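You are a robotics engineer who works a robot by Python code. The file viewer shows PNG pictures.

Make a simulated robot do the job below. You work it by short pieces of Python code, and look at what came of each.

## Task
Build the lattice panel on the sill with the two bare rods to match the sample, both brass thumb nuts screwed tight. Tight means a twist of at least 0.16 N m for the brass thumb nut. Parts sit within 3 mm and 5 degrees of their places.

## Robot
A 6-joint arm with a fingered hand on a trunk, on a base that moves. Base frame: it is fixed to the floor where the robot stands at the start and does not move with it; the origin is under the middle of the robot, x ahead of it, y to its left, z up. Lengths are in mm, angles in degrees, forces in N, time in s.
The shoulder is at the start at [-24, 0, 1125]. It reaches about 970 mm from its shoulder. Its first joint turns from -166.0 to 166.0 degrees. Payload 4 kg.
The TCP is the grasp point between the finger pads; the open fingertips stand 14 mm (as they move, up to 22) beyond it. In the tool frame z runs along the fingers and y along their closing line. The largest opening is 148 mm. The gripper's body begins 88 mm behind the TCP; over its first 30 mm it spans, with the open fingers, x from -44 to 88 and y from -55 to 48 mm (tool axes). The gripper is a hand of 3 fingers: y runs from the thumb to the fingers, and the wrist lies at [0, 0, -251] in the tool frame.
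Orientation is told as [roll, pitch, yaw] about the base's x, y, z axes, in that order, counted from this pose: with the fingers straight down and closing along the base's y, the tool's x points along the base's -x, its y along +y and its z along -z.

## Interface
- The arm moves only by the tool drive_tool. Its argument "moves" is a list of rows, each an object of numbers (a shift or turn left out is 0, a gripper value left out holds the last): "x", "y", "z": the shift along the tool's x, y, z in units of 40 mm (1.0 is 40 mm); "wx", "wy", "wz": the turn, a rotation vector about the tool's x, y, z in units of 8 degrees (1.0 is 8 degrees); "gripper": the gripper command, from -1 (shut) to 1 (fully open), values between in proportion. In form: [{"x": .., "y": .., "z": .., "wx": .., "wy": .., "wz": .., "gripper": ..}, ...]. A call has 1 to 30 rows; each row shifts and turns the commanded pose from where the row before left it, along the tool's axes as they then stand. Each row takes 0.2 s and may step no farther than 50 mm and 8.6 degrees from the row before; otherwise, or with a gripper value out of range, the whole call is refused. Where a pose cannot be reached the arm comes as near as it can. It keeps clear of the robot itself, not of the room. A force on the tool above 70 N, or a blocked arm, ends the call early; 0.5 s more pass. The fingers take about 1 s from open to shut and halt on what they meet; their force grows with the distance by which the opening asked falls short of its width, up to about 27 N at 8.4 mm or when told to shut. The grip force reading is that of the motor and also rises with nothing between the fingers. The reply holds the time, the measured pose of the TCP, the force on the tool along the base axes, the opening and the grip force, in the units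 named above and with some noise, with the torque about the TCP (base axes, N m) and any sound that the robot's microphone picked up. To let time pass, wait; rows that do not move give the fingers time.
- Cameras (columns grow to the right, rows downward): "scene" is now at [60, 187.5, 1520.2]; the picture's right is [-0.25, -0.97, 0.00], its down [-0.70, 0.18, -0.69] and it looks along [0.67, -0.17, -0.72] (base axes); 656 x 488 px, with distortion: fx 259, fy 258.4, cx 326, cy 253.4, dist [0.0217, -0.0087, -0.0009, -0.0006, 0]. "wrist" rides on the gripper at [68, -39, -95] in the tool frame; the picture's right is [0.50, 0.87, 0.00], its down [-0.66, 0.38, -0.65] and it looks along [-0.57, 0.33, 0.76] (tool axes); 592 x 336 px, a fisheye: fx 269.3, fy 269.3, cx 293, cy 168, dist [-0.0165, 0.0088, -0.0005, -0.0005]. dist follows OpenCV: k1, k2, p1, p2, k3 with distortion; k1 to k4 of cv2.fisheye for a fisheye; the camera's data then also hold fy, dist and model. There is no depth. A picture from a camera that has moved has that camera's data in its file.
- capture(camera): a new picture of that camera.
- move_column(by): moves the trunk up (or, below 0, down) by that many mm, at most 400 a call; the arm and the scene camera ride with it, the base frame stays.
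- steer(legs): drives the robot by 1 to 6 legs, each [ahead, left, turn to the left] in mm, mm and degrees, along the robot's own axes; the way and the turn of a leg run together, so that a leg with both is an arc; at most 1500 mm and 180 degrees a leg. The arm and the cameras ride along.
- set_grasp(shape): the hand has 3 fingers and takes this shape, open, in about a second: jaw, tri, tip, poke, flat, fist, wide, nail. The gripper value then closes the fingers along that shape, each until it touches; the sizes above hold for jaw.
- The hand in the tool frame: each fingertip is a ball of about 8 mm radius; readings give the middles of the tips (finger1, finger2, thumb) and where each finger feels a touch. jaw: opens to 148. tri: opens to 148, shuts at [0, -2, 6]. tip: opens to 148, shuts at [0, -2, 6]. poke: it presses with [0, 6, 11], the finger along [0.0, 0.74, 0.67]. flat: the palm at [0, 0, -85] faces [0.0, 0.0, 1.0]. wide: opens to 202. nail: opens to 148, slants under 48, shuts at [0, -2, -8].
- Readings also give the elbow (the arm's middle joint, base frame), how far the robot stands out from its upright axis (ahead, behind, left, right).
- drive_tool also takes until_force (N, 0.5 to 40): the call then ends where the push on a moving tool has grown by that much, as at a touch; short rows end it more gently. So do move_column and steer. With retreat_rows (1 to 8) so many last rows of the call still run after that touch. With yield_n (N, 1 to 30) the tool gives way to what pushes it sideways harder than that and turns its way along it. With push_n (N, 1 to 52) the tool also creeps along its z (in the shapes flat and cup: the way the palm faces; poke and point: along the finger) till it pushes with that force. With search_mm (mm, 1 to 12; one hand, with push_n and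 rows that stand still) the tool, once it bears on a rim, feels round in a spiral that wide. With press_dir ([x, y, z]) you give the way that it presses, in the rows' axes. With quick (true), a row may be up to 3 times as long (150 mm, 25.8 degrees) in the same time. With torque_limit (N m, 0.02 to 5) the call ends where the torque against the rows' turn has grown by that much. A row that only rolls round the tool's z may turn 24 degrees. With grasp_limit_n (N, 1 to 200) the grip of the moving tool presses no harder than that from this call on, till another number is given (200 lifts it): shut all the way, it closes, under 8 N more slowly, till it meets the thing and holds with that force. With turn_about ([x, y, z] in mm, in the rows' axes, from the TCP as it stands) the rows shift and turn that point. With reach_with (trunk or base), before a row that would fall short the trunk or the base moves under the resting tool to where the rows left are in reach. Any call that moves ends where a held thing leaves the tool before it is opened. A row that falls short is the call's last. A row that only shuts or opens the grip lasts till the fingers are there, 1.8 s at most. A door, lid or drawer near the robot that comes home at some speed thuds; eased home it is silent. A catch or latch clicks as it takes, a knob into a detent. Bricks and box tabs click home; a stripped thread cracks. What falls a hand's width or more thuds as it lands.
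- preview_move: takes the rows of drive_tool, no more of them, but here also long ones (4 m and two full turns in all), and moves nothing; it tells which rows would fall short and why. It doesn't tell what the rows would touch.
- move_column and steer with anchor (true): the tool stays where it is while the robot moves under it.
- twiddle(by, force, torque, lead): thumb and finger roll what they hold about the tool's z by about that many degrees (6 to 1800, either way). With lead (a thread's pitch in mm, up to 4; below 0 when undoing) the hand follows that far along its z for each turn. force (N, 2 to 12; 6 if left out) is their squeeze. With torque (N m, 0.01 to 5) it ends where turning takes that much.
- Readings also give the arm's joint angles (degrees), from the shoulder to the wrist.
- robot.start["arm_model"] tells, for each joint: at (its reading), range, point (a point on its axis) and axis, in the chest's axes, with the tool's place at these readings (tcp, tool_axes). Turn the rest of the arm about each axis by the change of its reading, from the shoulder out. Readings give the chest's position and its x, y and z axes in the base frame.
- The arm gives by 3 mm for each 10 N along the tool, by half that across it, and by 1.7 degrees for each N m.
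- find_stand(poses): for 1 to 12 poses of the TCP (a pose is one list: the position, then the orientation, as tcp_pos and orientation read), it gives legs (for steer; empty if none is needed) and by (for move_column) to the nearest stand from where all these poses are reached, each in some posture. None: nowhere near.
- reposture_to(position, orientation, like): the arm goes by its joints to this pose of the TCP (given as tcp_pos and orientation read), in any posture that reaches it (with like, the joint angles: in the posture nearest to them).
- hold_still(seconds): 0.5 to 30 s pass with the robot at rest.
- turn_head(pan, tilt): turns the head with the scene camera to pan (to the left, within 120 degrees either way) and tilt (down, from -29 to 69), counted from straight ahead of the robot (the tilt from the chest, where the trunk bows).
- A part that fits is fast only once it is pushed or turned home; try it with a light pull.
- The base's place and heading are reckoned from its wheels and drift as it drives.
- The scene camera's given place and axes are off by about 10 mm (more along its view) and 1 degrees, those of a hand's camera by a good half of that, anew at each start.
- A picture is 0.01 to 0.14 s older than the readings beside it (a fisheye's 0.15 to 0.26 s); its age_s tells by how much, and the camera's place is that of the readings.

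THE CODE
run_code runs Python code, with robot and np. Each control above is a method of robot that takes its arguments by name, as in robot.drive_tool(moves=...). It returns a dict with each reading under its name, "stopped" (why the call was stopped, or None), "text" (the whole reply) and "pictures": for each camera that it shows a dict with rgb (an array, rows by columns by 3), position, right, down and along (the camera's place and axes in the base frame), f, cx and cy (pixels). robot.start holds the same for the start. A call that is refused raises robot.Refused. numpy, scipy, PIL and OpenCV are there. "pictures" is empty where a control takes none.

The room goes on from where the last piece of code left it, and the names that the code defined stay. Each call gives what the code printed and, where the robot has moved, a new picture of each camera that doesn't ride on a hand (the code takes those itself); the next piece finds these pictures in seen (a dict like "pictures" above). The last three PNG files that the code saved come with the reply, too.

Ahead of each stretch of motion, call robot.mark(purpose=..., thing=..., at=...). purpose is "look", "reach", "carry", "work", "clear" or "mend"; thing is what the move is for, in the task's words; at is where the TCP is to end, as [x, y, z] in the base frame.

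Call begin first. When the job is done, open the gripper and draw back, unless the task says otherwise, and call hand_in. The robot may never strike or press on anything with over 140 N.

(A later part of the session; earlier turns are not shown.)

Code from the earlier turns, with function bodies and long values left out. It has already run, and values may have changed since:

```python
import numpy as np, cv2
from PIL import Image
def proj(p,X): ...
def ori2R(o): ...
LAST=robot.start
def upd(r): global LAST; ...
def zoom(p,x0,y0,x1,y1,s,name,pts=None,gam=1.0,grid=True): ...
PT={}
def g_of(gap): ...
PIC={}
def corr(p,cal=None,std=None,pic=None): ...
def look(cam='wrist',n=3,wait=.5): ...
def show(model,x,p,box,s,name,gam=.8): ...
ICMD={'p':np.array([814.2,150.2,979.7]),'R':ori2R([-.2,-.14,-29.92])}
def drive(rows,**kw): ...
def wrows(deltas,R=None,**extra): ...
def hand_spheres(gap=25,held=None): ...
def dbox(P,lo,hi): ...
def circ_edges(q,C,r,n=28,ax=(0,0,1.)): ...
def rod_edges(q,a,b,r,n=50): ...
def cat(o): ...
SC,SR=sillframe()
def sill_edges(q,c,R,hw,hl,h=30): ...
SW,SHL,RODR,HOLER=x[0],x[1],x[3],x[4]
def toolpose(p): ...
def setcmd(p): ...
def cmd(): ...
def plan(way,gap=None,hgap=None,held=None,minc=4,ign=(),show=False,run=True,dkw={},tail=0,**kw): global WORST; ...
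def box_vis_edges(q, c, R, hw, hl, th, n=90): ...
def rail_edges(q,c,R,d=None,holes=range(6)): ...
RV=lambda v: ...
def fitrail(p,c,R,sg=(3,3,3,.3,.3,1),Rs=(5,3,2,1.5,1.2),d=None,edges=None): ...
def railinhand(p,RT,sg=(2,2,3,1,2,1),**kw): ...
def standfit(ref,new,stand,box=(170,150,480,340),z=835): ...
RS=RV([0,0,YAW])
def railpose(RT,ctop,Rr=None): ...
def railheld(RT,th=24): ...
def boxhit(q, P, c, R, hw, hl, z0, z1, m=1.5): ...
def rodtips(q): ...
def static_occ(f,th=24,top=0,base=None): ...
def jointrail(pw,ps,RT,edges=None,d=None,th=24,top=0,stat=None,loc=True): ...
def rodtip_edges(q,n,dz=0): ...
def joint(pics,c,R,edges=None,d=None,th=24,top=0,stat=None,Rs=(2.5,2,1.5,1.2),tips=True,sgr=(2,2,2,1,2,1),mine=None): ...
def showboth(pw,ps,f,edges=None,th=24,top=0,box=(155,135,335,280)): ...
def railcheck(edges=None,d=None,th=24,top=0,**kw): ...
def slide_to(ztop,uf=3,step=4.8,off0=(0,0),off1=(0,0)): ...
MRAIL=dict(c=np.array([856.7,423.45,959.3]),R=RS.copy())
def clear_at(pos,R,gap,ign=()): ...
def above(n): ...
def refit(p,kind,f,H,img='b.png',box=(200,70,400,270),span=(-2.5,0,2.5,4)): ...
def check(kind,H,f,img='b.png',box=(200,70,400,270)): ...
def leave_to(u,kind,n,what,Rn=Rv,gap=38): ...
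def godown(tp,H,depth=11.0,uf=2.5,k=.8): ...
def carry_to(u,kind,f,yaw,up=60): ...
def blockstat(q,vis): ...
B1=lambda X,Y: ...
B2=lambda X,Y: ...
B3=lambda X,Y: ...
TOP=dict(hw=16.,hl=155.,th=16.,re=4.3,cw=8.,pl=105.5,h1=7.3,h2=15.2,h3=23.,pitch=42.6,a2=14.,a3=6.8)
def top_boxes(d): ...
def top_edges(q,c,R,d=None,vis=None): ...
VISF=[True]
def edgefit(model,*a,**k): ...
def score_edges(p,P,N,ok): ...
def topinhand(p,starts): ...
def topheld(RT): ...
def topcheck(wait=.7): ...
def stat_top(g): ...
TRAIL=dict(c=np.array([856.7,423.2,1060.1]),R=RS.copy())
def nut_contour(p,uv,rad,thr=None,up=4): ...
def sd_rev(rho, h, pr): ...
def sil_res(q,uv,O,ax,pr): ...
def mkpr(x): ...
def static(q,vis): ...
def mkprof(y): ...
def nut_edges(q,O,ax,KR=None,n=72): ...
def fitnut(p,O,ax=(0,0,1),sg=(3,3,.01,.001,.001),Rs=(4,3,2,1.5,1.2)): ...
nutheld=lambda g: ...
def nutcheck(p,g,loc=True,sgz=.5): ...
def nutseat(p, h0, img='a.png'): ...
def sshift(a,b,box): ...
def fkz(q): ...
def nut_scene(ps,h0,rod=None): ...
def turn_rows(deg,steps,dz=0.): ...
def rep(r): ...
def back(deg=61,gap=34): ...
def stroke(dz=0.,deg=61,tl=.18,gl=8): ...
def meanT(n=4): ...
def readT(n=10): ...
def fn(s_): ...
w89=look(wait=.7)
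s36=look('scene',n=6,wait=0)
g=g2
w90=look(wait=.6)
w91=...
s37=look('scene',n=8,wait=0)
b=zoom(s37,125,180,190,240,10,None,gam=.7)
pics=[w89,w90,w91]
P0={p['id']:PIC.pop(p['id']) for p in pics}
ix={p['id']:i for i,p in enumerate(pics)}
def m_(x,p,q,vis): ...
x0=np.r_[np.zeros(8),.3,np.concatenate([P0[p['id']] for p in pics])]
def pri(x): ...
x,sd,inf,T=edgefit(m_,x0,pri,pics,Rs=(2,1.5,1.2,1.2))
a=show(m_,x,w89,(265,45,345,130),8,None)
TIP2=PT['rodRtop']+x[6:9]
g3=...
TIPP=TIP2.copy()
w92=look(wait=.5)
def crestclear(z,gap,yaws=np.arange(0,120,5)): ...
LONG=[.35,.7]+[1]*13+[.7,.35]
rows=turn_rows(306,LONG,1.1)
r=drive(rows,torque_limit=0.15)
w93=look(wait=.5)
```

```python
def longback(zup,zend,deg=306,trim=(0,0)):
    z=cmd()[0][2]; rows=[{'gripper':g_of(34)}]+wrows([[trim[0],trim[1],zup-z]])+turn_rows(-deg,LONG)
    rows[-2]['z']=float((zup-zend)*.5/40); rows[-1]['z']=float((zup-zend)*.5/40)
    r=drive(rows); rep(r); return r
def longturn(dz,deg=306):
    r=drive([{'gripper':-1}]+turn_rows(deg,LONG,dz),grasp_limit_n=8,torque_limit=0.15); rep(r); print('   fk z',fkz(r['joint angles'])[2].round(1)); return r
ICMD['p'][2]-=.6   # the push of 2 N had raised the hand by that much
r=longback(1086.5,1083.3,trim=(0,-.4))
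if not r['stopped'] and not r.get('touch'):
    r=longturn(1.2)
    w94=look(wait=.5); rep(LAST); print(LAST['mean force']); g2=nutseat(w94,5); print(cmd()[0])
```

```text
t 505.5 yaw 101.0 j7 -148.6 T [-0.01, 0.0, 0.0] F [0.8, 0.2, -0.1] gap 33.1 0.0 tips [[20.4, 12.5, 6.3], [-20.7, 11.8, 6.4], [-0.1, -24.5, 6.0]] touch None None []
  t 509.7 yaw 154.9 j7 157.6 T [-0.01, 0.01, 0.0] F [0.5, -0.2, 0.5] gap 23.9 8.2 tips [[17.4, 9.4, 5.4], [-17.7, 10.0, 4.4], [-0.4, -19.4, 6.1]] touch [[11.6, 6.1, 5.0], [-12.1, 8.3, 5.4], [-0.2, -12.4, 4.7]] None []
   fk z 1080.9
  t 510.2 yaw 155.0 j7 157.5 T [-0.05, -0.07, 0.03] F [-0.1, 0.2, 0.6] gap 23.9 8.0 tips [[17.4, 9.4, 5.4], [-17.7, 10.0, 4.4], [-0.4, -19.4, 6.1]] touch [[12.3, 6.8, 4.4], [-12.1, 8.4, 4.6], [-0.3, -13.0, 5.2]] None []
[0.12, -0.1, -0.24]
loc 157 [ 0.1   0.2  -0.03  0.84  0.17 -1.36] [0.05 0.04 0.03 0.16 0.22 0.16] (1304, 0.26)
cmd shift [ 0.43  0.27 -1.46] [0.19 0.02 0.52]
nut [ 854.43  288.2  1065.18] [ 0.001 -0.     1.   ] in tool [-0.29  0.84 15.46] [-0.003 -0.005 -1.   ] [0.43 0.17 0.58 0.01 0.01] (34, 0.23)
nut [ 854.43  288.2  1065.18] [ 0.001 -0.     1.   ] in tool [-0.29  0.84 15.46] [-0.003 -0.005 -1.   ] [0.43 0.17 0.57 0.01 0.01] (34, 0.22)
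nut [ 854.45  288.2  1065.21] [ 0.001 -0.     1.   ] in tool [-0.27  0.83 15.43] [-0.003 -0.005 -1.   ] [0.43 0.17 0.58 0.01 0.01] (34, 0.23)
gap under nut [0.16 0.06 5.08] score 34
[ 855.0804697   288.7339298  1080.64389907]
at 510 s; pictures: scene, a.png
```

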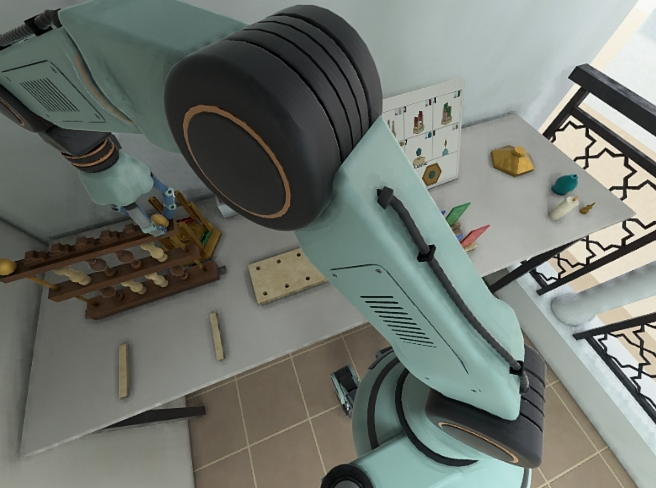

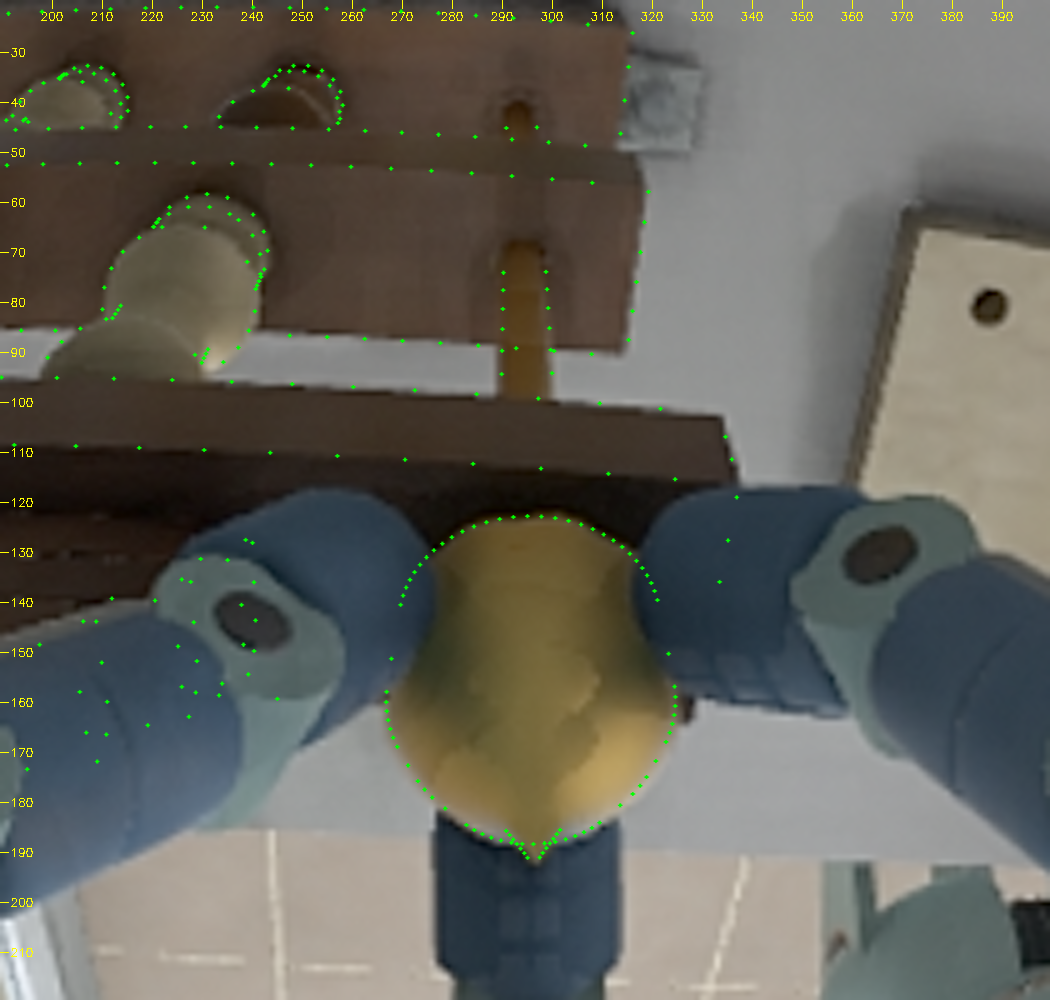

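```python
import inspect
print(cmd())
print(LAST['text'] if isinstance(LAST,dict) and 'text' in LAST else LAST)
```

```text
(array([ 855.0804697 ,  288.7339298 , 1080.64389907]), array([[ 0.89950689, -0.4369035 , -0.00163826],
       [-0.4368865 , -0.89949518,  0.00621298],
       [-0.00418808, -0.00487288, -0.99997936]]))
t: 510.2
tcp_pos: [852.6, 288.5, 1082.2]
orientation: [-0.3, -0.2, 155.0]
wrist_force: [-0.1, 0.2, 0.6]
mean force: [0.12, -0.1, -0.24]
torque: [-0.05, -0.07, 0.03]
finger_gap: 23.9
finger_force: 8.0
shape: tip
fingertips: [[17.4, 9.4, 5.4], [-17.7, 10.0, 4.4], [-0.4, -19.4, 6.1]]
touch: [[12.3, 6.8, 4.4], [-12.1, 8.4, 4.6], [-0.3, -13.0, 5.2]]
joint angles: [-40.0, 33.3, 0.0, 66.9, -4.9, 73.8, 157.5]
elbow: [599.4, 57.1, 1392.2]
trunk travel left (down, up): [-275.0, 42.0]
robot x, y, heading: [410.6, -102.8, 1.5]
stands out: [563.0, 278.0, 437.0, 260.0]
chest position: [352.5, -100.8, 1129.7]
chest axes: [[0.9909, 0.0249, -0.1322], [-0.0252, 0.9997, 0.0], [0.1322, 0.0033, 0.9912]]
head pan, tilt: [-22.1, 60.1]
at 510 s; pictures: none, as the robot has not moved
```

```python
robot.mark(purpose='work',thing='brass thumb nut',at=[855,288.7,1081.5])
r=longback(1086.5,1082.8)
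if not r['stopped'] and not r.get('touch'):
    r=longturn(1.0)
p=look('wrist',1,.3) if False else None
```

```text
t 515.1 yaw 101.0 j7 -148.4 T [0.0, 0.01, 0.03] F [-0.5, -0.1, 0.5] gap 34.6 0.1 tips [[21.0, 13.1, 4.5], [-21.9, 11.4, 6.4], [0.3, -24.8, 6.5]] touch None None []
  t 519.6 yaw 154.9 j7 157.7 T [0.0, 0.01, 0.04] F [0.0, -1.0, -0.6] gap 24.6 5.6 tips [[16.6, 9.7, 5.0], [-17.5, 8.8, 6.2], [-0.3, -20.3, 6.2]] touch [[12.8, 5.7, 5.4], [-10.5, 5.9, 5.5], [-0.9, -13.7, 6.5]] None []
   fk z 1082.2
at 520 s; pictures: scene
```

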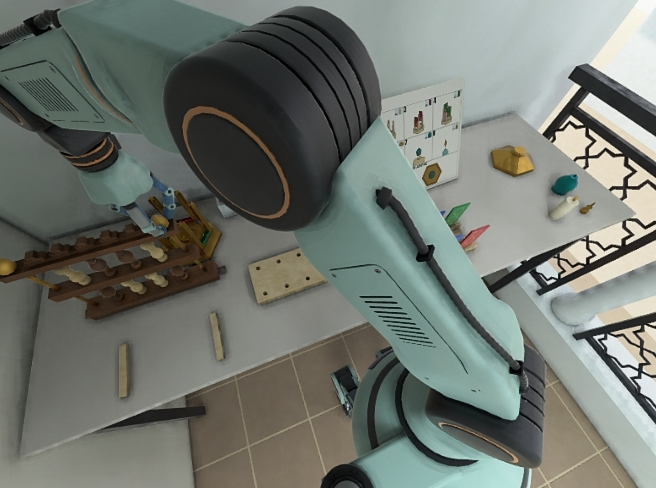

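```python
p=look('wrist',3,0)
g=nutseat(p,4.0)
print(cmd()[0], LAST['tcp_pos'])
```

```text
loc 158 [ 0.1   0.22  1.53  1.02  2.68 -0.61] [0.05 0.04 0.03 0.16 0.22 0.16] (1297, 0.26)
cmd shift [-0.36 -0.05 -0.41] [-0.19  0.2   1.35]
nut [ 854.34  288.02 1064.01] [ 0. -0.  1.] in tool [ 0.06  0.79 17.38] [-0.006 -0.001 -1.   ] [0.41 0.18 0.57 0.01 0.01] (34, 0.25)
nut [ 854.35  288.02 1064.03] [ 0.001 -0.     1.   ] in tool [ 0.07  0.78 17.36] [-0.006 -0.001 -1.   ] [0.41 0.18 0.57 0.01 0.01] (34, 0.25)
nut [ 854.36  288.02 1064.04] [ 0.001 -0.     1.   ] in tool [ 0.08  0.78 17.35] [-0.006 -0.001 -1.   ] [0.41 0.18 0.58 0.01 0.01] (34, 0.25)
gap under nut [ 0.07 -0.12  3.91] score 32
[ 854.7083482   288.71018892 1081.39118838] [851.5, 288.3, 1082.1]
at 520 s; pictures: a.png
```

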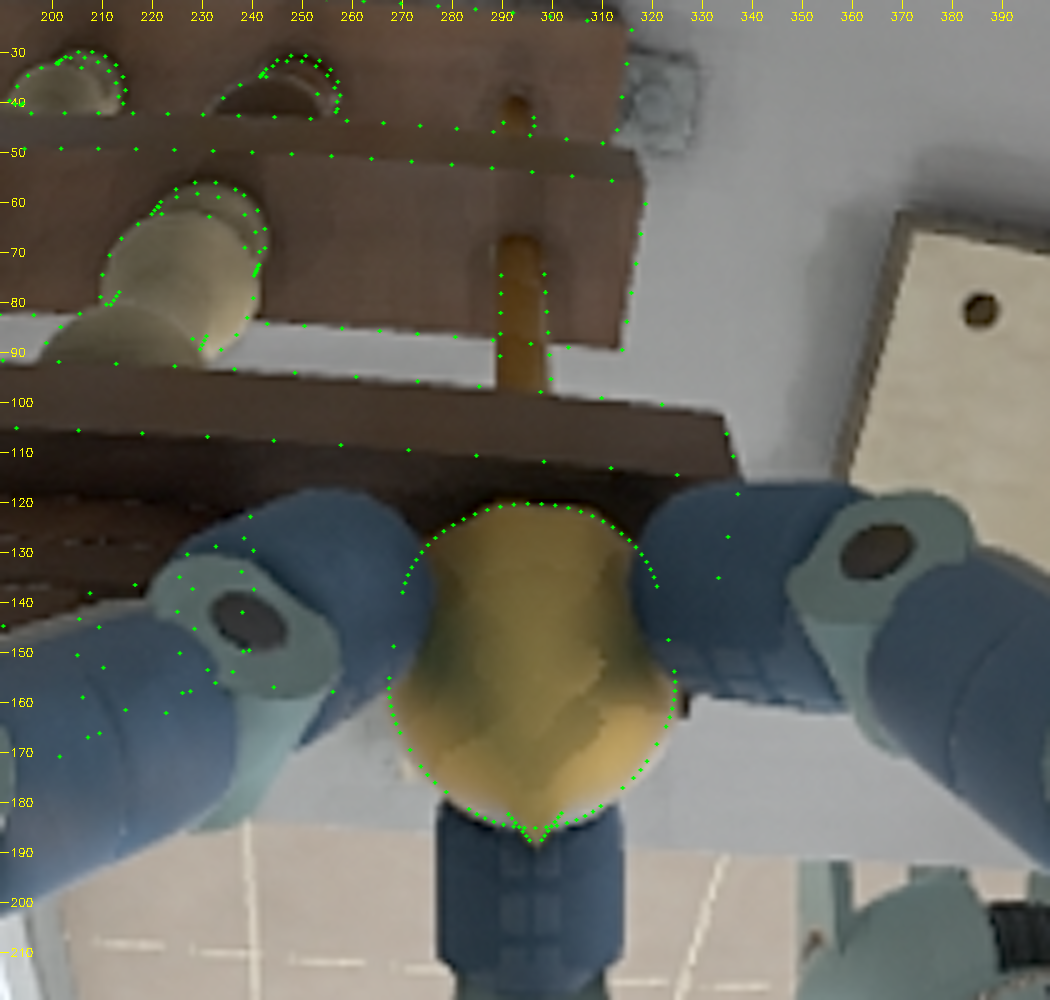

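```python
robot.mark(purpose='work',thing='brass thumb nut',at=[854.7,288.7,1081.2])
r=longback(1086.5,1082.0)
if not r['stopped'] and not r.get('touch'):
    r=longturn(0.8)
p=look('wrist',3,0)
g=nutseat(p,2.8)
print(cmd()[0], LAST['tcp_pos'])
```

```text
Traceback (most recent call last):
  File "code177", line 2, in <module>
    r=longback(1086.5,1082.0)
  File "code173", line 4, in longback
    r=drive(rows); rep(r); return r
  File "code22", line 6, in drive
    r=upd(robot.drive_tool(moves=rows,**kw))
          ~~~~~~~~~~~~~~~~^^^^^^^^^^^^^^^^^
Refused: row 18 steps farther than a row can; nothing moved
at 520 s; pictures: scene
```

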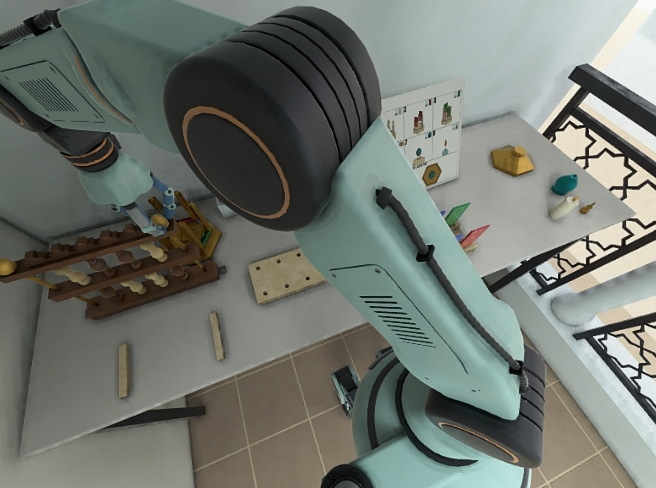

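```python
robot.mark(purpose='work',thing='brass thumb nut',at=[854.7,288.7,1081.2])
r=longback(1085.7,1082.0)
if not r['stopped'] and not r.get('touch'):
    r=longturn(0.8)
p=look('wrist',3,0)
g=nutseat(p,2.8)
print(cmd()[0], LAST['tcp_pos'])
```

```text
t 524.5 yaw 100.9 j7 -148.2 T [-0.01, 0.0, 0.01] F [-0.2, 1.0, -0.5] gap 34.6 0.1 tips [[21.8, 13.6, 5.0], [-21.3, 12.0, 6.1], [0.3, -24.7, 6.8]] touch None None []
  t 529.1 yaw 154.7 j7 157.9 T [0.0, -0.04, 0.03] F [-1.1, 1.9, -0.3] gap 24.9 6.1 tips [[17.8, 9.2, 4.9], [-15.3, 8.5, 5.1], [-0.2, -19.8, 5.9]] touch [[12.6, 5.6, 5.2], [-11.0, 6.9, 5.8], [0.2, -13.6, 6.5]] None []
   fk z 1080.3
loc 159 [-0.03  0.22  1.04  1.06  1.66 -1.32] [0.05 0.04 0.03 0.16 0.22 0.16] (1300, 0.26)
cmd shift [-0.19  0.33 -0.81] [ 0.05 -0.14 -0.69]
nut [ 854.38  288.14 1062.86] [ 0.    -0.001  1.   ] in tool [ 0.36  0.92 17.52] [-0.003 -0.002 -1.   ] [0.42 0.18 0.58 0.01 0.01] (36, 0.24)
nut [ 854.39  288.14 1062.88] [ 0.001 -0.001  1.   ] in tool [ 0.37  0.91 17.51] [-0.003 -0.002 -1.   ] [0.42 0.18 0.58 0.01 0.01] (36, 0.25)
nut [ 854.4   288.14 1062.9 ] [ 0.001 -0.001  1.   ] in tool [ 0.38  0.9  17.48] [-0.003 -0.002 -1.   ] [0.42 0.18 0.59 0.01 0.01] (36, 0.25)
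gap under nut [0.1  0.   2.76] score 35
[ 854.4945052   289.05287251 1080.39019245] [851.0, 289.6, 1080.6]
at 529 s; pictures: scene, a.png
```

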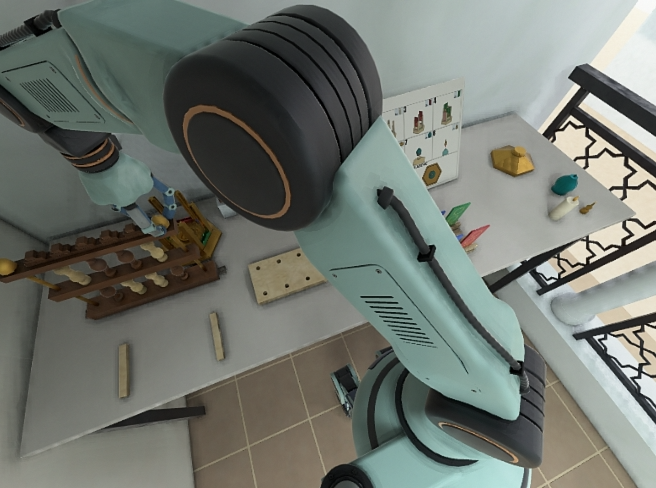

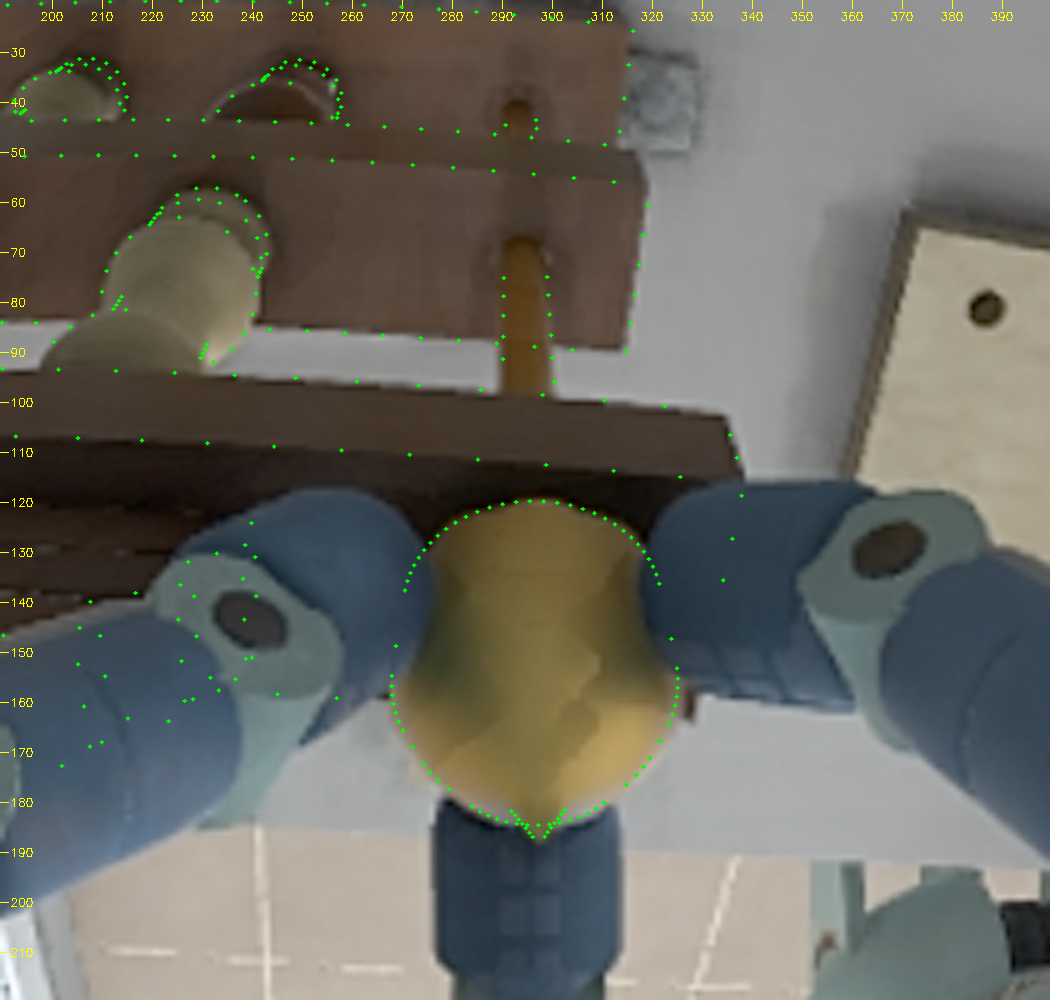

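```python
robot.mark(purpose='work',thing='brass thumb nut',at=[854.5,288.8,1080.8])
r=longback(1085.1,1081.3,trim=(0,-.3))
if not r['stopped'] and not r.get('touch'):
    r=longturn(0.3)
p=look('wrist',3,0)
g=nutseat(p,1.6)
print(cmd()[0], LAST['tcp_pos'])
```

```text
t 534.0 yaw 100.9 j7 -148.1 T [-0.01, 0.02, 0.0] F [-0.6, 0.0, 0.9] gap 33.4 0.0 tips [[21.2, 11.8, 6.1], [-21.3, 11.7, 5.8], [-0.1, -25.3, 5.8]] touch None None []
  t 538.1 yaw -178.5 j7 130.8 T [-0.02, 0.01, 0.19] F [-0.4, 0.1, 1.6] gap 23.4 8.2 tips [[14.2, 8.9, 4.9], [-17.0, 10.2, 5.3], [-0.5, -19.7, 6.8]] touch [[10.1, 6.9, 4.3], [-12.8, 6.9, 6.8], [1.0, -13.5, 6.2]] stopped in row 17: the torque grew by the amount asked; the commanded pose is now the measured one []
   fk z 1081.9
loc 160 [ 0.36  0.08 -0.58  0.38 -0.17 -1.16] [0.06 0.05 0.06 0.18 0.2  0.16] (647, 0.24)
cmd shift [-0.17  1.17 -1.33] [ 0.36  0.08 -0.58]
nut [ 854.77  287.53 1062.89] [ 0.001 -0.     1.   ] in tool [-1.49  0.49 18.9 ] [-0.    -0.013 -1.   ] [0.48 0.32 0.73 0.01 0.01] (34, 0.26)
nut [ 854.79  287.53 1062.92] [ 0.001 -0.     1.   ] in tool [-1.47  0.49 18.87] [ 0.    -0.013 -1.   ] [0.48 0.32 0.73 0.01 0.01] (34, 0.27)
nut [ 854.83  287.55 1062.97] [ 0.001 -0.     1.   ] in tool [-1.42  0.46 18.82] [ 0.    -0.013 -1.   ] [0.48 0.31 0.73 0.01 0.01] (35, 0.25)
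gap under nut [ 0.52 -0.61  2.82] score 33
[ 856.2797971   287.76520309 1081.79265567] [853.4, 288.2, 1081.9]
at 538 s; pictures: scene, a.png
```

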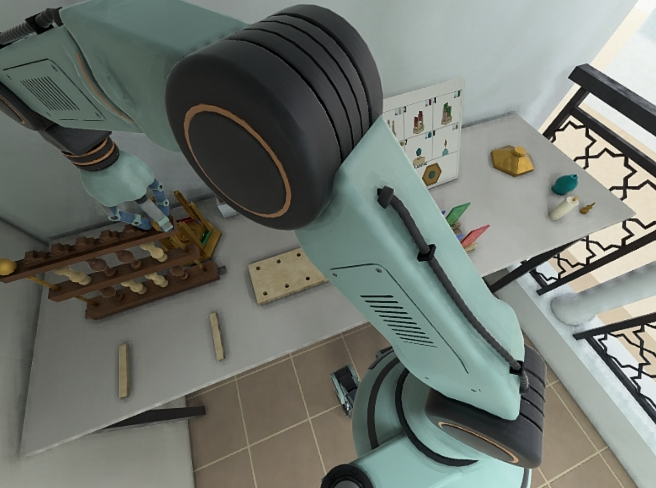

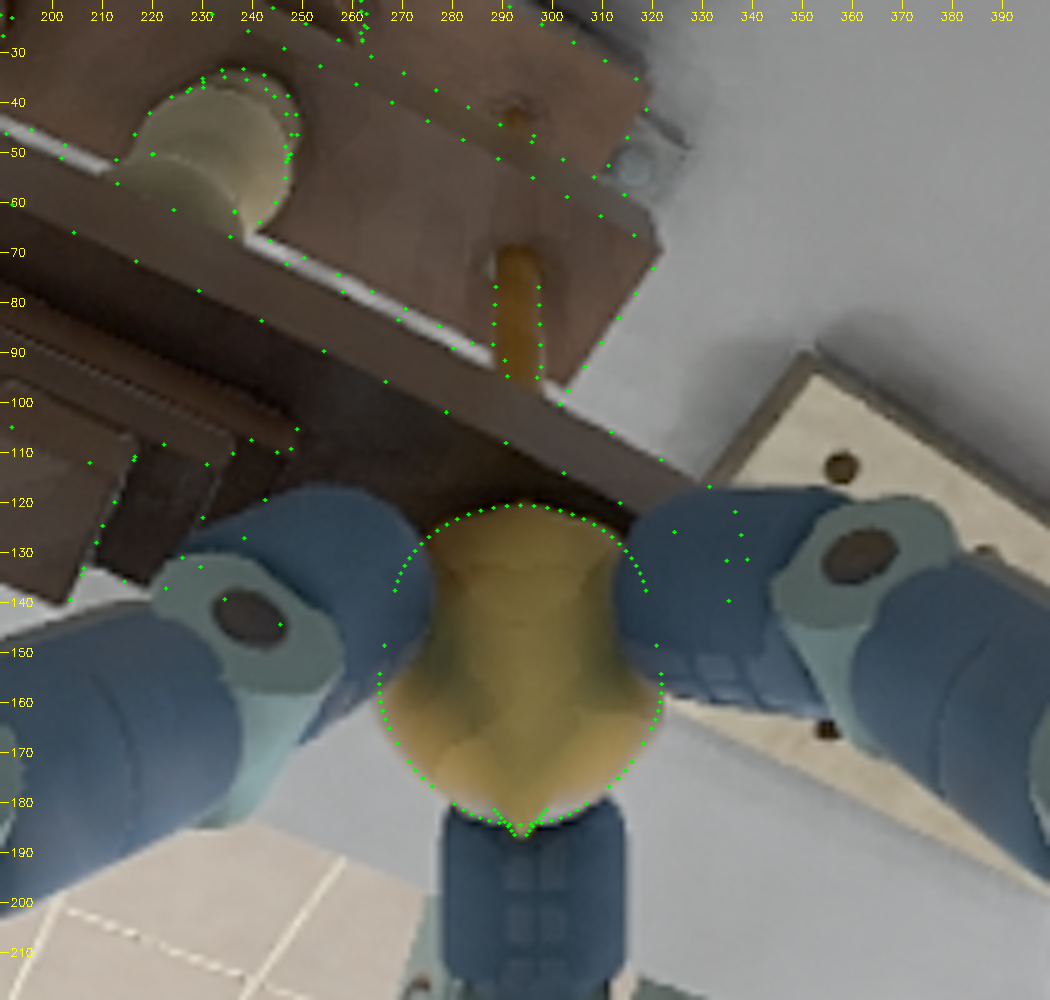

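```python
T=[];F=[];TO=[]
for i in range(3):
    r=upd(robot.hold_still(seconds=.5)); T.append(r['torque']); F.append(r['mean force']); TO.append(r['touch']); print(r['torque'],r['mean force'],r['touch'],r['finger_force'],r['orientation'],r['tcp_pos'])
print(np.mean(T,0),np.mean(F,0))
print(crestclear(1081.8,24))
p=look('wrist',4,0)
zoom(p,150,40,400,230,4,'a.png',gam=.55)
```

```text
[-0.02, 0.0, 0.15] [0.85, 0.57, 1.14] [[10.0, 6.9, 5.5], [-12.8, 7.1, 6.2], [1.3, -13.6, 6.2]] 8.0 [-0.4, 0.0, -178.5] [853.4, 288.1, 1081.9]
[0.01, 0.0, 0.14] [0.79, 0.13, 0.8] [[9.2, 7.0, 5.2], [-12.8, 7.2, 6.4], [0.6, -13.8, 5.9]] 7.9 [-0.4, 0.0, -178.5] [853.4, 288.1, 1081.9]
[-0.01, 0.05, 0.13] [0.76, 0.09, 0.8] [[9.6, 7.0, 4.8], [-13.3, 7.9, 6.1], [1.0, -13.6, 5.9]] 7.8 [-0.4, 0.0, -178.5] [853.4, 288.1, 1081.9]
[-0.00666667  0.01666667  0.14      ] [0.8        0.26333333 0.91333333]
1.353750218225093
at 540 s; pictures: scene, a.png
```

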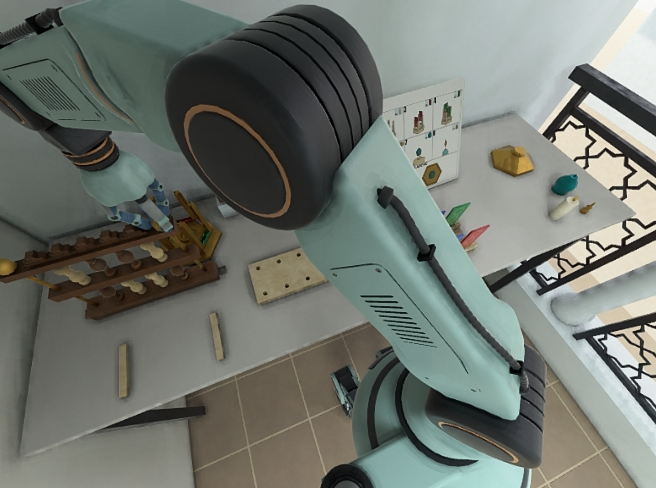

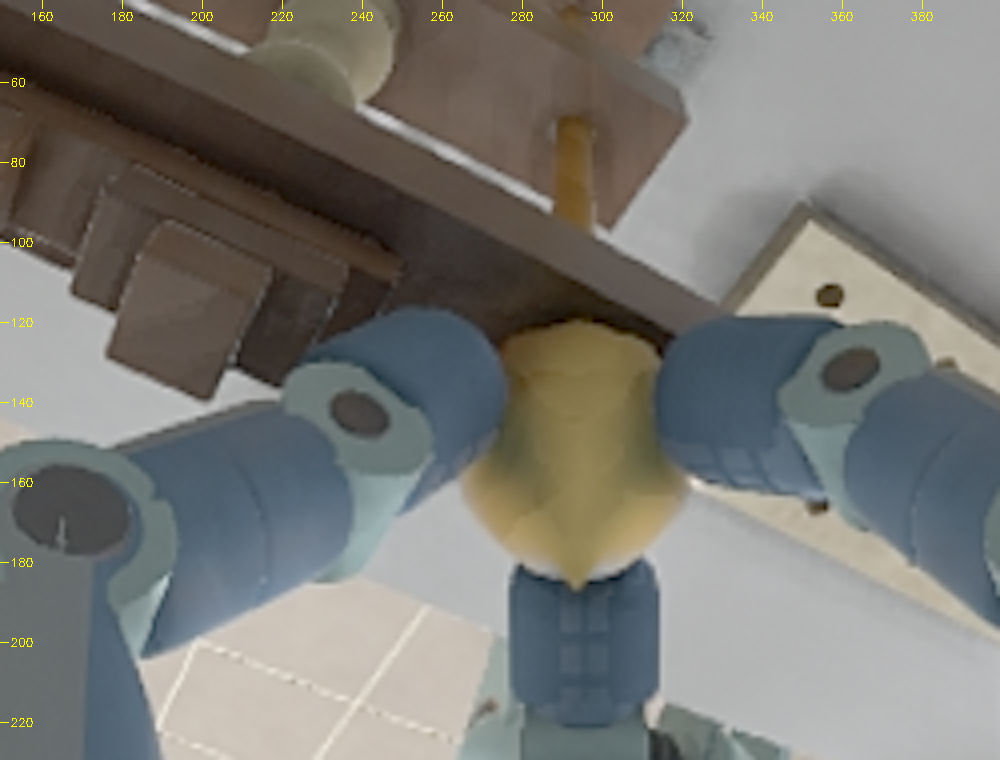

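```python
robot.mark(purpose='work',thing='brass thumb nut',at=[856,288,1081.8])
r=drive([{'gripper':-1}],grasp_limit_n=14); rep(r)
t0=r['torque'][2]
r=drive(turn_rows(30,np.ones(10)),torque_limit=0.08); rep(r)
print(meanT(4)); rep(LAST)
```

```text
t 540.0 yaw -178.5 j7 130.8 T [-0.05, 0.01, 0.15] F [0.7, 0.6, 0.8] gap 23.3 14.0 tips [[14.2, 8.9, 4.9], [-17.0, 10.2, 5.3], [-0.5, -19.7, 6.8]] touch [[9.8, 7.2, 5.6], [-13.2, 6.6, 6.0], [1.7, -14.2, 5.6]] None []
  t 541.1 yaw 177.1 j7 135.4 T [-0.02, -0.02, 0.17] F [0.1, -0.1, -0.3] gap 23.0 13.6 tips [[15.9, 9.0, 5.6], [-15.6, 10.5, 5.3], [-0.5, -19.7, 6.8]] touch [[11.0, 6.8, 5.1], [-11.8, 7.2, 5.6], [0.0, -13.7, 5.9]] stopped in row 3: the torque grew by the amount asked; the commanded pose is now the measured one []
(array([-0.008,  0.015,  0.225]), [0.22, 0.2, 0.26, 0.22])
  t 543.1 yaw 177.2 j7 135.3 T [0.02, 0.02, 0.22] F [0.7, -1.0, -0.7] gap 22.9 14.0 tips [[15.5, 8.7, 5.3], [-16.0, 9.8, 5.0], [-0.5, -19.7, 6.8]] touch [[11.1, 7.1, 5.4], [-12.9, 6.6, 4.8], [0.3, -14.6, 6.6]] None []
at 543 s; pictures: scene
```

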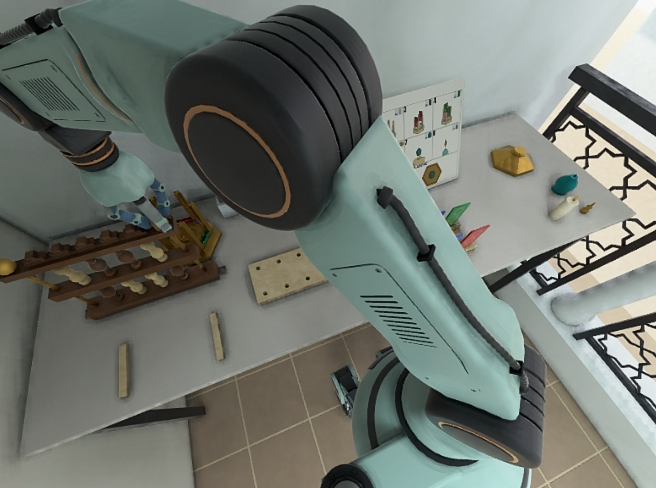

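```python
for g_ in (23,28,30,32,34,38,42):
    print(g_, [round(crestclear(z,g_,yaws=np.array([177.])),1) for z in (1081.8,1084,1088,1095)])
print(cmd())
```

```text
23 [1.5, 3.1, 5.9, 11.3]
28 [0.2, 1.7, 4.8, 9.8]
30 [-0.4, 1.2, 4.4, 9.3]
32 [-0.9, 0.7, 3.8, 8.8]
34 [-1.5, 0.2, 3.1, 8.3]
38 [-2.7, -0.8, 1.7, 6.9]
42 [-3.6, -2.1, 0.3, 5.6]
(array([ 855.30607951,  287.93173013, 1083.79248385]), array([[ 0.99767521, -0.06814816, -0.00001782],
       [-0.06814677, -0.99765643,  0.00613765],
       [-0.00043605, -0.00612217, -0.99998116]]))
at 543 s; pictures: none, as the robot has not moved
```

```python
p0=cmd()[0].copy()
robot.mark(purpose='clear',thing='brass thumb nut',at=[float(p0[0]),float(p0[1]),1120.])
r=drive([{'gripper':g_of(28.5)}]); rep(r)
if not r.get('touch'):
    rows=wrows([[0,0,4],[0,0,8],[0,0,12],[0,0,9],[0,0,3]])
    rows[1]['gripper']=g_of(34); rows[2]['gripper']=g_of(42); rows[3]['gripper']=g_of(50)
    r=drive(rows); rep(r)
    p=look('wrist',4,0)
    g=nutseat(p,1.2,img='a.png')
    zoom(p,0,0,592,336,2,'b.png',gam=.7)
```

```text
t 543.9 yaw 176.8 j7 135.6 T [0.03, -0.01, 0.01] F [-0.7, 0.1, -0.6] gap 27.0 0.0 tips [[18.0, 9.5, 5.1], [-17.9, 11.9, 5.3], [-0.1, -21.9, 6.0]] touch None None []
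  t 545.3 yaw 176.8 j7 135.5 T [0.04, -0.01, 0.03] F [-0.2, 0.6, -0.4] gap 50.6 0.1 tips [[28.0, 16.2, 6.2], [-28.6, 16.5, 4.7], [-0.6, -32.0, 6.7]] touch None None []
loc 162 [ 0.31  0.17 -0.13  0.47 -0.44 -1.17] [0.06 0.06 0.06 0.24 0.26 0.21] (683, 0.23)
cmd shift [ 1.06 -0.71 -2.16] [ 0.34  0.1  -0.38]
nut [ 854.68  287.6  1062.64] [-0.     0.002  1.   ] in tool [-1.56  0.41 54.99] [-0.003 -0.014 -1.   ] [0.43 0.23 0.8  0.01 0.01] (86, 0.18)
nut [ 854.7   287.59 1062.68] [-0.     0.002  1.   ] in tool [-1.54  0.42 54.96] [-0.003 -0.014 -1.   ] [0.43 0.23 0.8  0.01 0.01] (86, 0.18)
nut [ 854.73  287.6  1062.75] [-0.     0.003  1.   ] in tool [-1.51  0.4  54.89] [-0.003 -0.015 -1.   ] [0.43 0.23 0.8  0.01 0.01] (86, 0.17)
gap under nut [ 0.41 -0.54  2.54] score 81
at 545 s; pictures: scene, a.png, b.png
```

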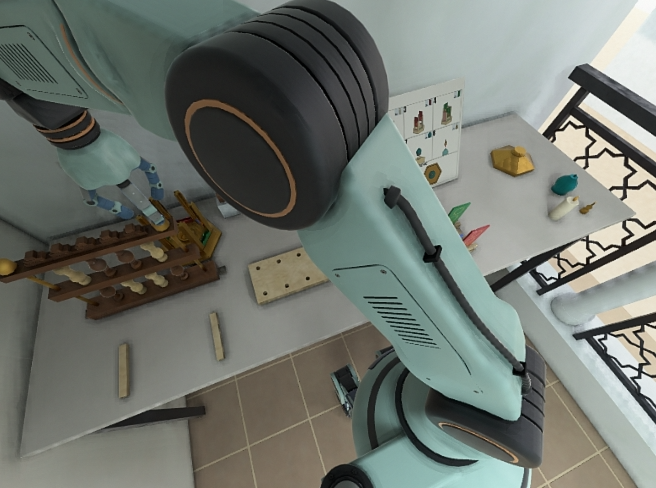

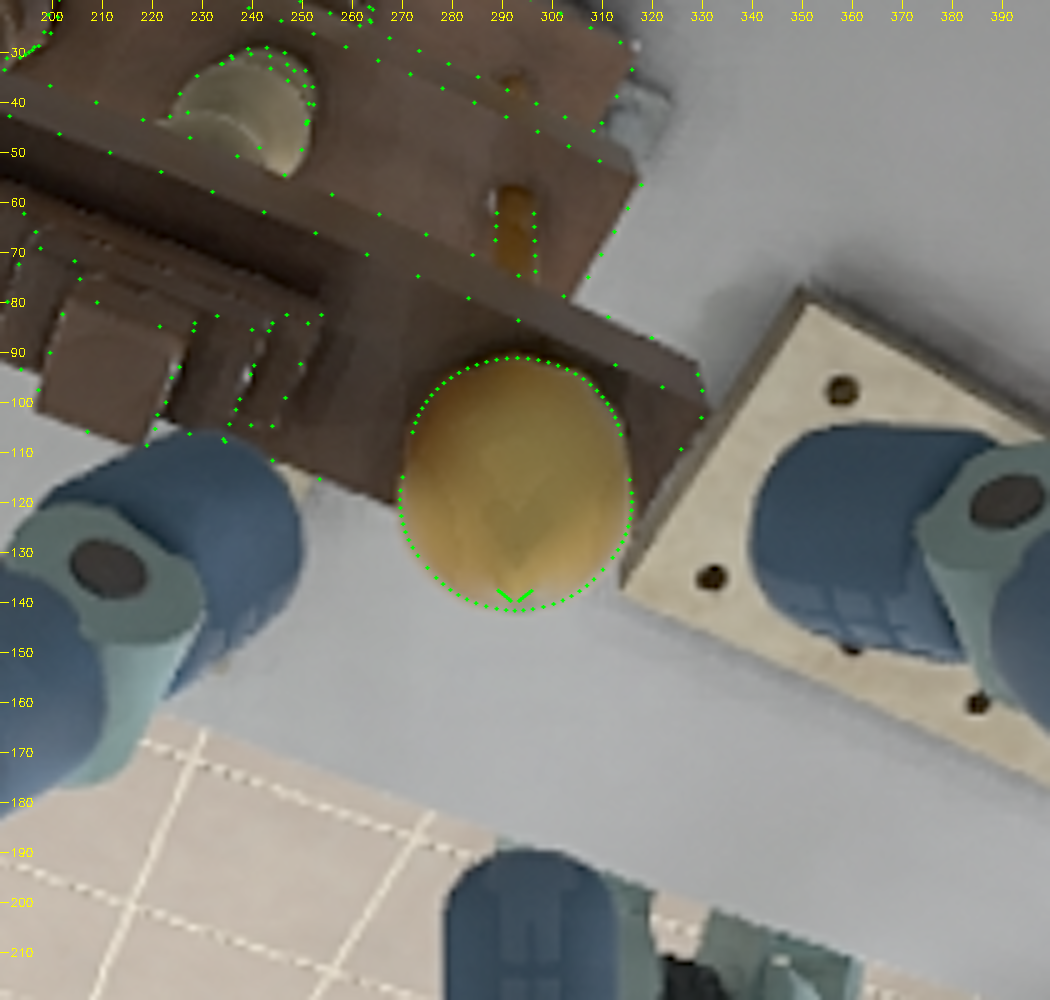

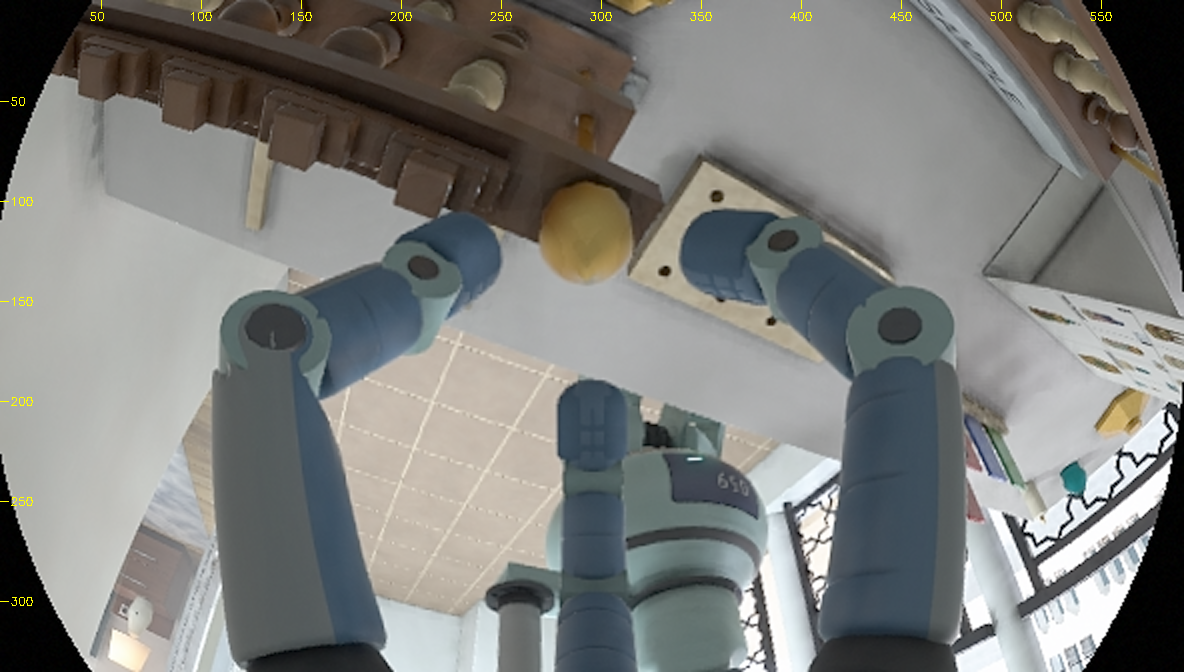

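```python
print(TRAIL['c'],RS.round(3),TIPP)
rodL=TRAIL['c']+(TRAIL['c']-np.r_[TIPP[:2],TRAIL['c'][2]]); print(rodL)
q=corr(p); print({k:(np.round(v,3) if isinstance(v,np.ndarray) and v.size<10 else type(v)) for k,v in q.items()})
```

```text
[ 856.55  423.1  1060.1 ] [[ 1.     0.014  0.   ]
 [-0.014  1.    -0.   ]
 [-0.     0.     1.   ]] [ 854.27265842  288.13654911 1073.29213106]
[ 858.82734158  558.06345089 1060.1       ]
{'f': <class 'float'>, 'fy': <class 'float'>, 'cx': <class 'float'>, 'cy': <class 'float'>, 'dist': array([-0.016,  0.009, -0.   , -0.   ]), 'model': <class 'str'>, 'position': array([ 929.477,  322.868, 1215.986]), 'right': array([ 0.432, -0.902, -0.002]), 'down': array([-0.684, -0.329,  0.651]), 'along': array([-0.588, -0.279, -0.759])}
at 545 s; pictures: none, as the robot has not moved
```

```python
t,R=toolpose(p)
cam={k:R.T@q[k] for k in('right','down','along')}; cpos=R.T@(q['position']-t); print(cpos)
def vq(P,Rm):
    qq=dict(q); qq['position']=np.array(P,float)+Rm@cpos
    for k in cam: qq[k]=Rm@cam[k]
    return qq
NB=[np.r_[TIPP[:2],1061],np.r_[rodL[:2],1061],np.r_[TIPP[:2],880],np.r_[rodL[:2],880]]
def vis_(P,o,gap=148):
    Rm=ori2R(o); qq=vq(P,Rm); S_=hand_spheres(gap); S_=S_[S_[:,4]==0]; C=np.array(P)+S_[:,:3]@Rm.T; out=[]
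    for n in NB:
        d=n-qq['position']; L=np.linalg.norm(d); d=d/L; c=C-qq['position']; al=c@d; m=np.degrees(np.arctan2(np.linalg.norm(c-al[:,None]*d,axis=1)-S_[:,3],al)).min()
        out.append((proj(qq,n[None])[0].round().tolist(),round(m),round(np.degrees(np.arcsin(-d[2]))),round(L)))
    return out
for P,o in [((715,420,1050),(0,0,330)),((715,380,1060),(0,0,330)),((720,400,1090),(0,-20,330)),((730,400,1070),(0,-25,330)),((730,330,1070),(0,-25,330)),((730,380,1070),(0,0,300)),((730,420,1060),(0,0,280)),((720,420,1070),(0,0,270))]:
    print(P,o,vis_(P,o))
print(ori2R((0,-25,330))[:,2])
```

```text
[ 69.99739773 -42.17885897 -98.0363169 ]
(715, 420, 1050) (0, 0, 330) [([153.0, 287.0], -7, 19, 271), ([438.0, 285.0], -7, 18, 279), ([195.0, 163.0], 5, 46, 371), ([393.0, 164.0], 6, 45, 377)]
(715, 380, 1060) (0, 0, 330) [([193.0, 283.0], -2, 22, 258), ([467.0, 270.0], -2, 19, 304), ([224.0, 158.0], 12, 49, 366), ([416.0, 159.0], 1, 44, 401)]
(720, 400, 1090) (0, -20, 330) [([196.0, 197.0], 4, 20, 289), ([450.0, 231.0], -5, 19, 302), ([242.0, 82.0], 18, 46, 389), ([431.0, 107.0], 0, 44, 399)]
(730, 400, 1070) (0, -25, 330) [([192.0, 197.0], 3, 14, 277), ([456.0, 243.0], -6, 14, 288), ([244.0, 71.0], 19, 43, 366), ([445.0, 105.0], -3, 42, 375)]
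(730, 330, 1070) (0, -25, 330) [([257.0, 212.0], 8, 16, 253), ([506.0, 248.0], 4, 12, 328), ([295.0, 76.0], 29, 46, 348), ([487.0, 116.0], 1, 38, 406)]
(730, 380, 1070) (0, 0, 300) [([276.0, 284.0], 0, 24, 259), ([552.0, 176.0], 13, 24, 266), ([280.0, 161.0], 16, 51, 372), ([461.0, 82.0], -1, 50, 377)]
(730, 420, 1060) (0, 0, 280) [([305.0, 303.0], -2, 20, 280), ([567.0, 138.0], 18, 26, 220), ([300.0, 180.0], 12, 47, 383), ([454.0, 48.0], 4, 55, 341)]
(720, 420, 1070) (0, 0, 270) [([343.0, 293.0], 5, 22, 289), ([575.0, 97.0], 21, 29, 221), ([327.0, 175.0], 14, 47, 394), ([455.0, 25.0], 9, 56, 347)]
[ 0.36599815 -0.21130913 -0.90630779]
at 545 s; pictures: none, as the robot has not moved
```

```python
for P,o in [((700,325,1075),(0,-25,330)),((700,330,1075),(0,-20,315)),((700,340,1075),(0,-15,305)),((700,330,1070),(0,-15,300)),((700,350,1070),(0,-10,290)),((700,370,1070),(0,0,275)),((700,350,1070),(-10,-10,285))]:
    print(P,o,vis_(P,o))
way=[((800,295,1135),(0,0,235)),((700,330,1075),(0,-20,315))]
plan(way,gap=148,hgap=148,run=False,astep=8.2,gspan=(.15,.8))
```

```text
(700, 325, 1075) (0, -25, 330) [([268.0, 217.0], 6, 15, 281), ([494.0, 249.0], 1, 12, 355), ([300.0, 90.0], 28, 43, 372), ([479.0, 127.0], -1, 36, 430)]
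(700, 330, 1075) (0, -20, 315) [([300.0, 236.0], 0, 17, 280), ([543.0, 233.0], 12, 14, 330), ([319.0, 109.0], 24, 45, 375), ([505.0, 107.0], 5, 39, 414)]
(700, 340, 1075) (0, -15, 305) [([316.0, 250.0], 2, 19, 279), ([569.0, 210.0], 17, 17, 311), ([325.0, 124.0], 22, 46, 378), ([510.0, 89.0], 7, 42, 403)]
(700, 330, 1070) (0, -15, 300) [([338.0, 254.0], 6, 18, 272), ([595.0, 199.0], 23, 16, 307), ([342.0, 124.0], 19, 46, 371), ([527.0, 77.0], 12, 42, 397)]
(700, 350, 1070) (0, -10, 290) [([348.0, 265.0], 7, 20, 274), ([606.0, 164.0], 26, 19, 284), ([342.0, 138.0], 18, 47, 376), ([516.0, 54.0], 13, 46, 384)]
(700, 370, 1070) (0, 0, 275) [([376.0, 280.0], 3, 23, 273), ([605.0, 92.0], 28, 24, 263), ([349.0, 161.0], 16, 49, 382), ([487.0, 24.0], 12, 50, 375)]
(700, 350, 1070) (-10, -10, 285) [([368.0, 285.0], 4, 22, 264), ([647.0, 172.0], 35, 22, 262), ([375.0, 158.0], 10, 49, 372), ([549.0, 63.0], 18, 49, 371)]
[(21.7, 'toprail', 'finger', 1), (51.1, 's_u4', 'finger', 10), (54.0, 's_u3', 'finger', 1), (55.3, 'rodR', 'finger', 7)] end q [-64.  28.  84. -27.  74.  30.]
NOT RUN 19 21.7 every row is in reach
fingertips at the last pose, as now bent (base frame): [[690.0, 356.0, 1060.0], [728.0, 321.0, 1080.0], [675.0, 303.0, 1070.0]]
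at 545 s; pictures: scene
```

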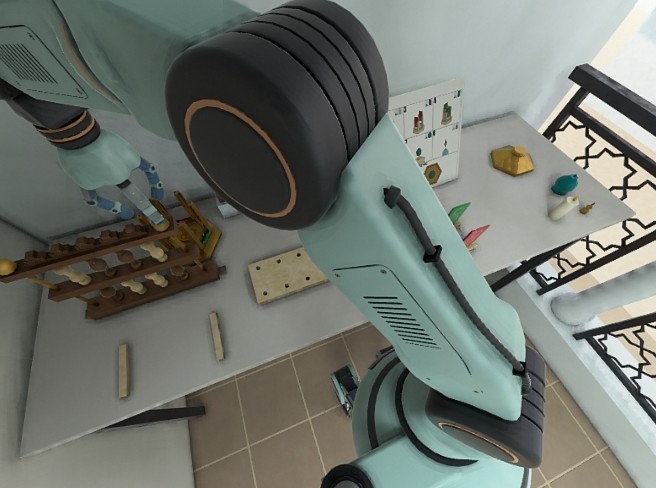

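```python
best=None
for y_ in (305,315,325,335):
    for yw in (320,324,328,332):
        v=vis_((705,y_,1072),(0,-25,yw)); m=min(v[0][1],v[1][1])
        if best is None or m>best[0]: best=(m,y_,yw,v)
print(best)
PE=(705,best[1],1072); OE=(0,-25,best[2])
robot.mark(purpose='clear',thing='lattice panel',at=[float(v) for v in PE])
r=plan([((800,295,1135),(0,0,240)),(PE,OE)],gap=148,hgap=148,astep=8.2,gspan=(.15,.8),minc=15)
if r is not None:
    rep(r); pF=look('wrist',6,.5); zoom(pF,0,0,592,336,2,'b.png',gam=.75)
```

```text
(5, 335, 324, [([272.0, 221.0], 5, 15, 278), ([511.0, 246.0], 5, 12, 336), ([304.0, 91.0], 27, 43, 368), ([491.0, 117.0], 2, 37, 413)])
[(21.6, 'toprail', 'finger', 1), (52.3, 's_u4', 'finger', 11), (52.9, 'rodR', 'finger', 17), (53.9, 's_u3', 'finger', 1)] end q [-66.  28.  86. -33.  72.  26.]
ran 21 rows; stop None [-65.9, 27.2, 0.0, 87.9, -33.6, 71.2, 25.9]
  t 549.8 yaw -34.6 j7 25.9 T [0.0, 0.0, -0.02] F [0.5, -1.2, -0.9] gap 147.3 0.1 tips [[71.8, 41.5, 6.3], [-71.3, 41.1, 6.8], [-0.3, -82.1, 6.3]] touch None None []
at 550 s; pictures: scene, b.png
```

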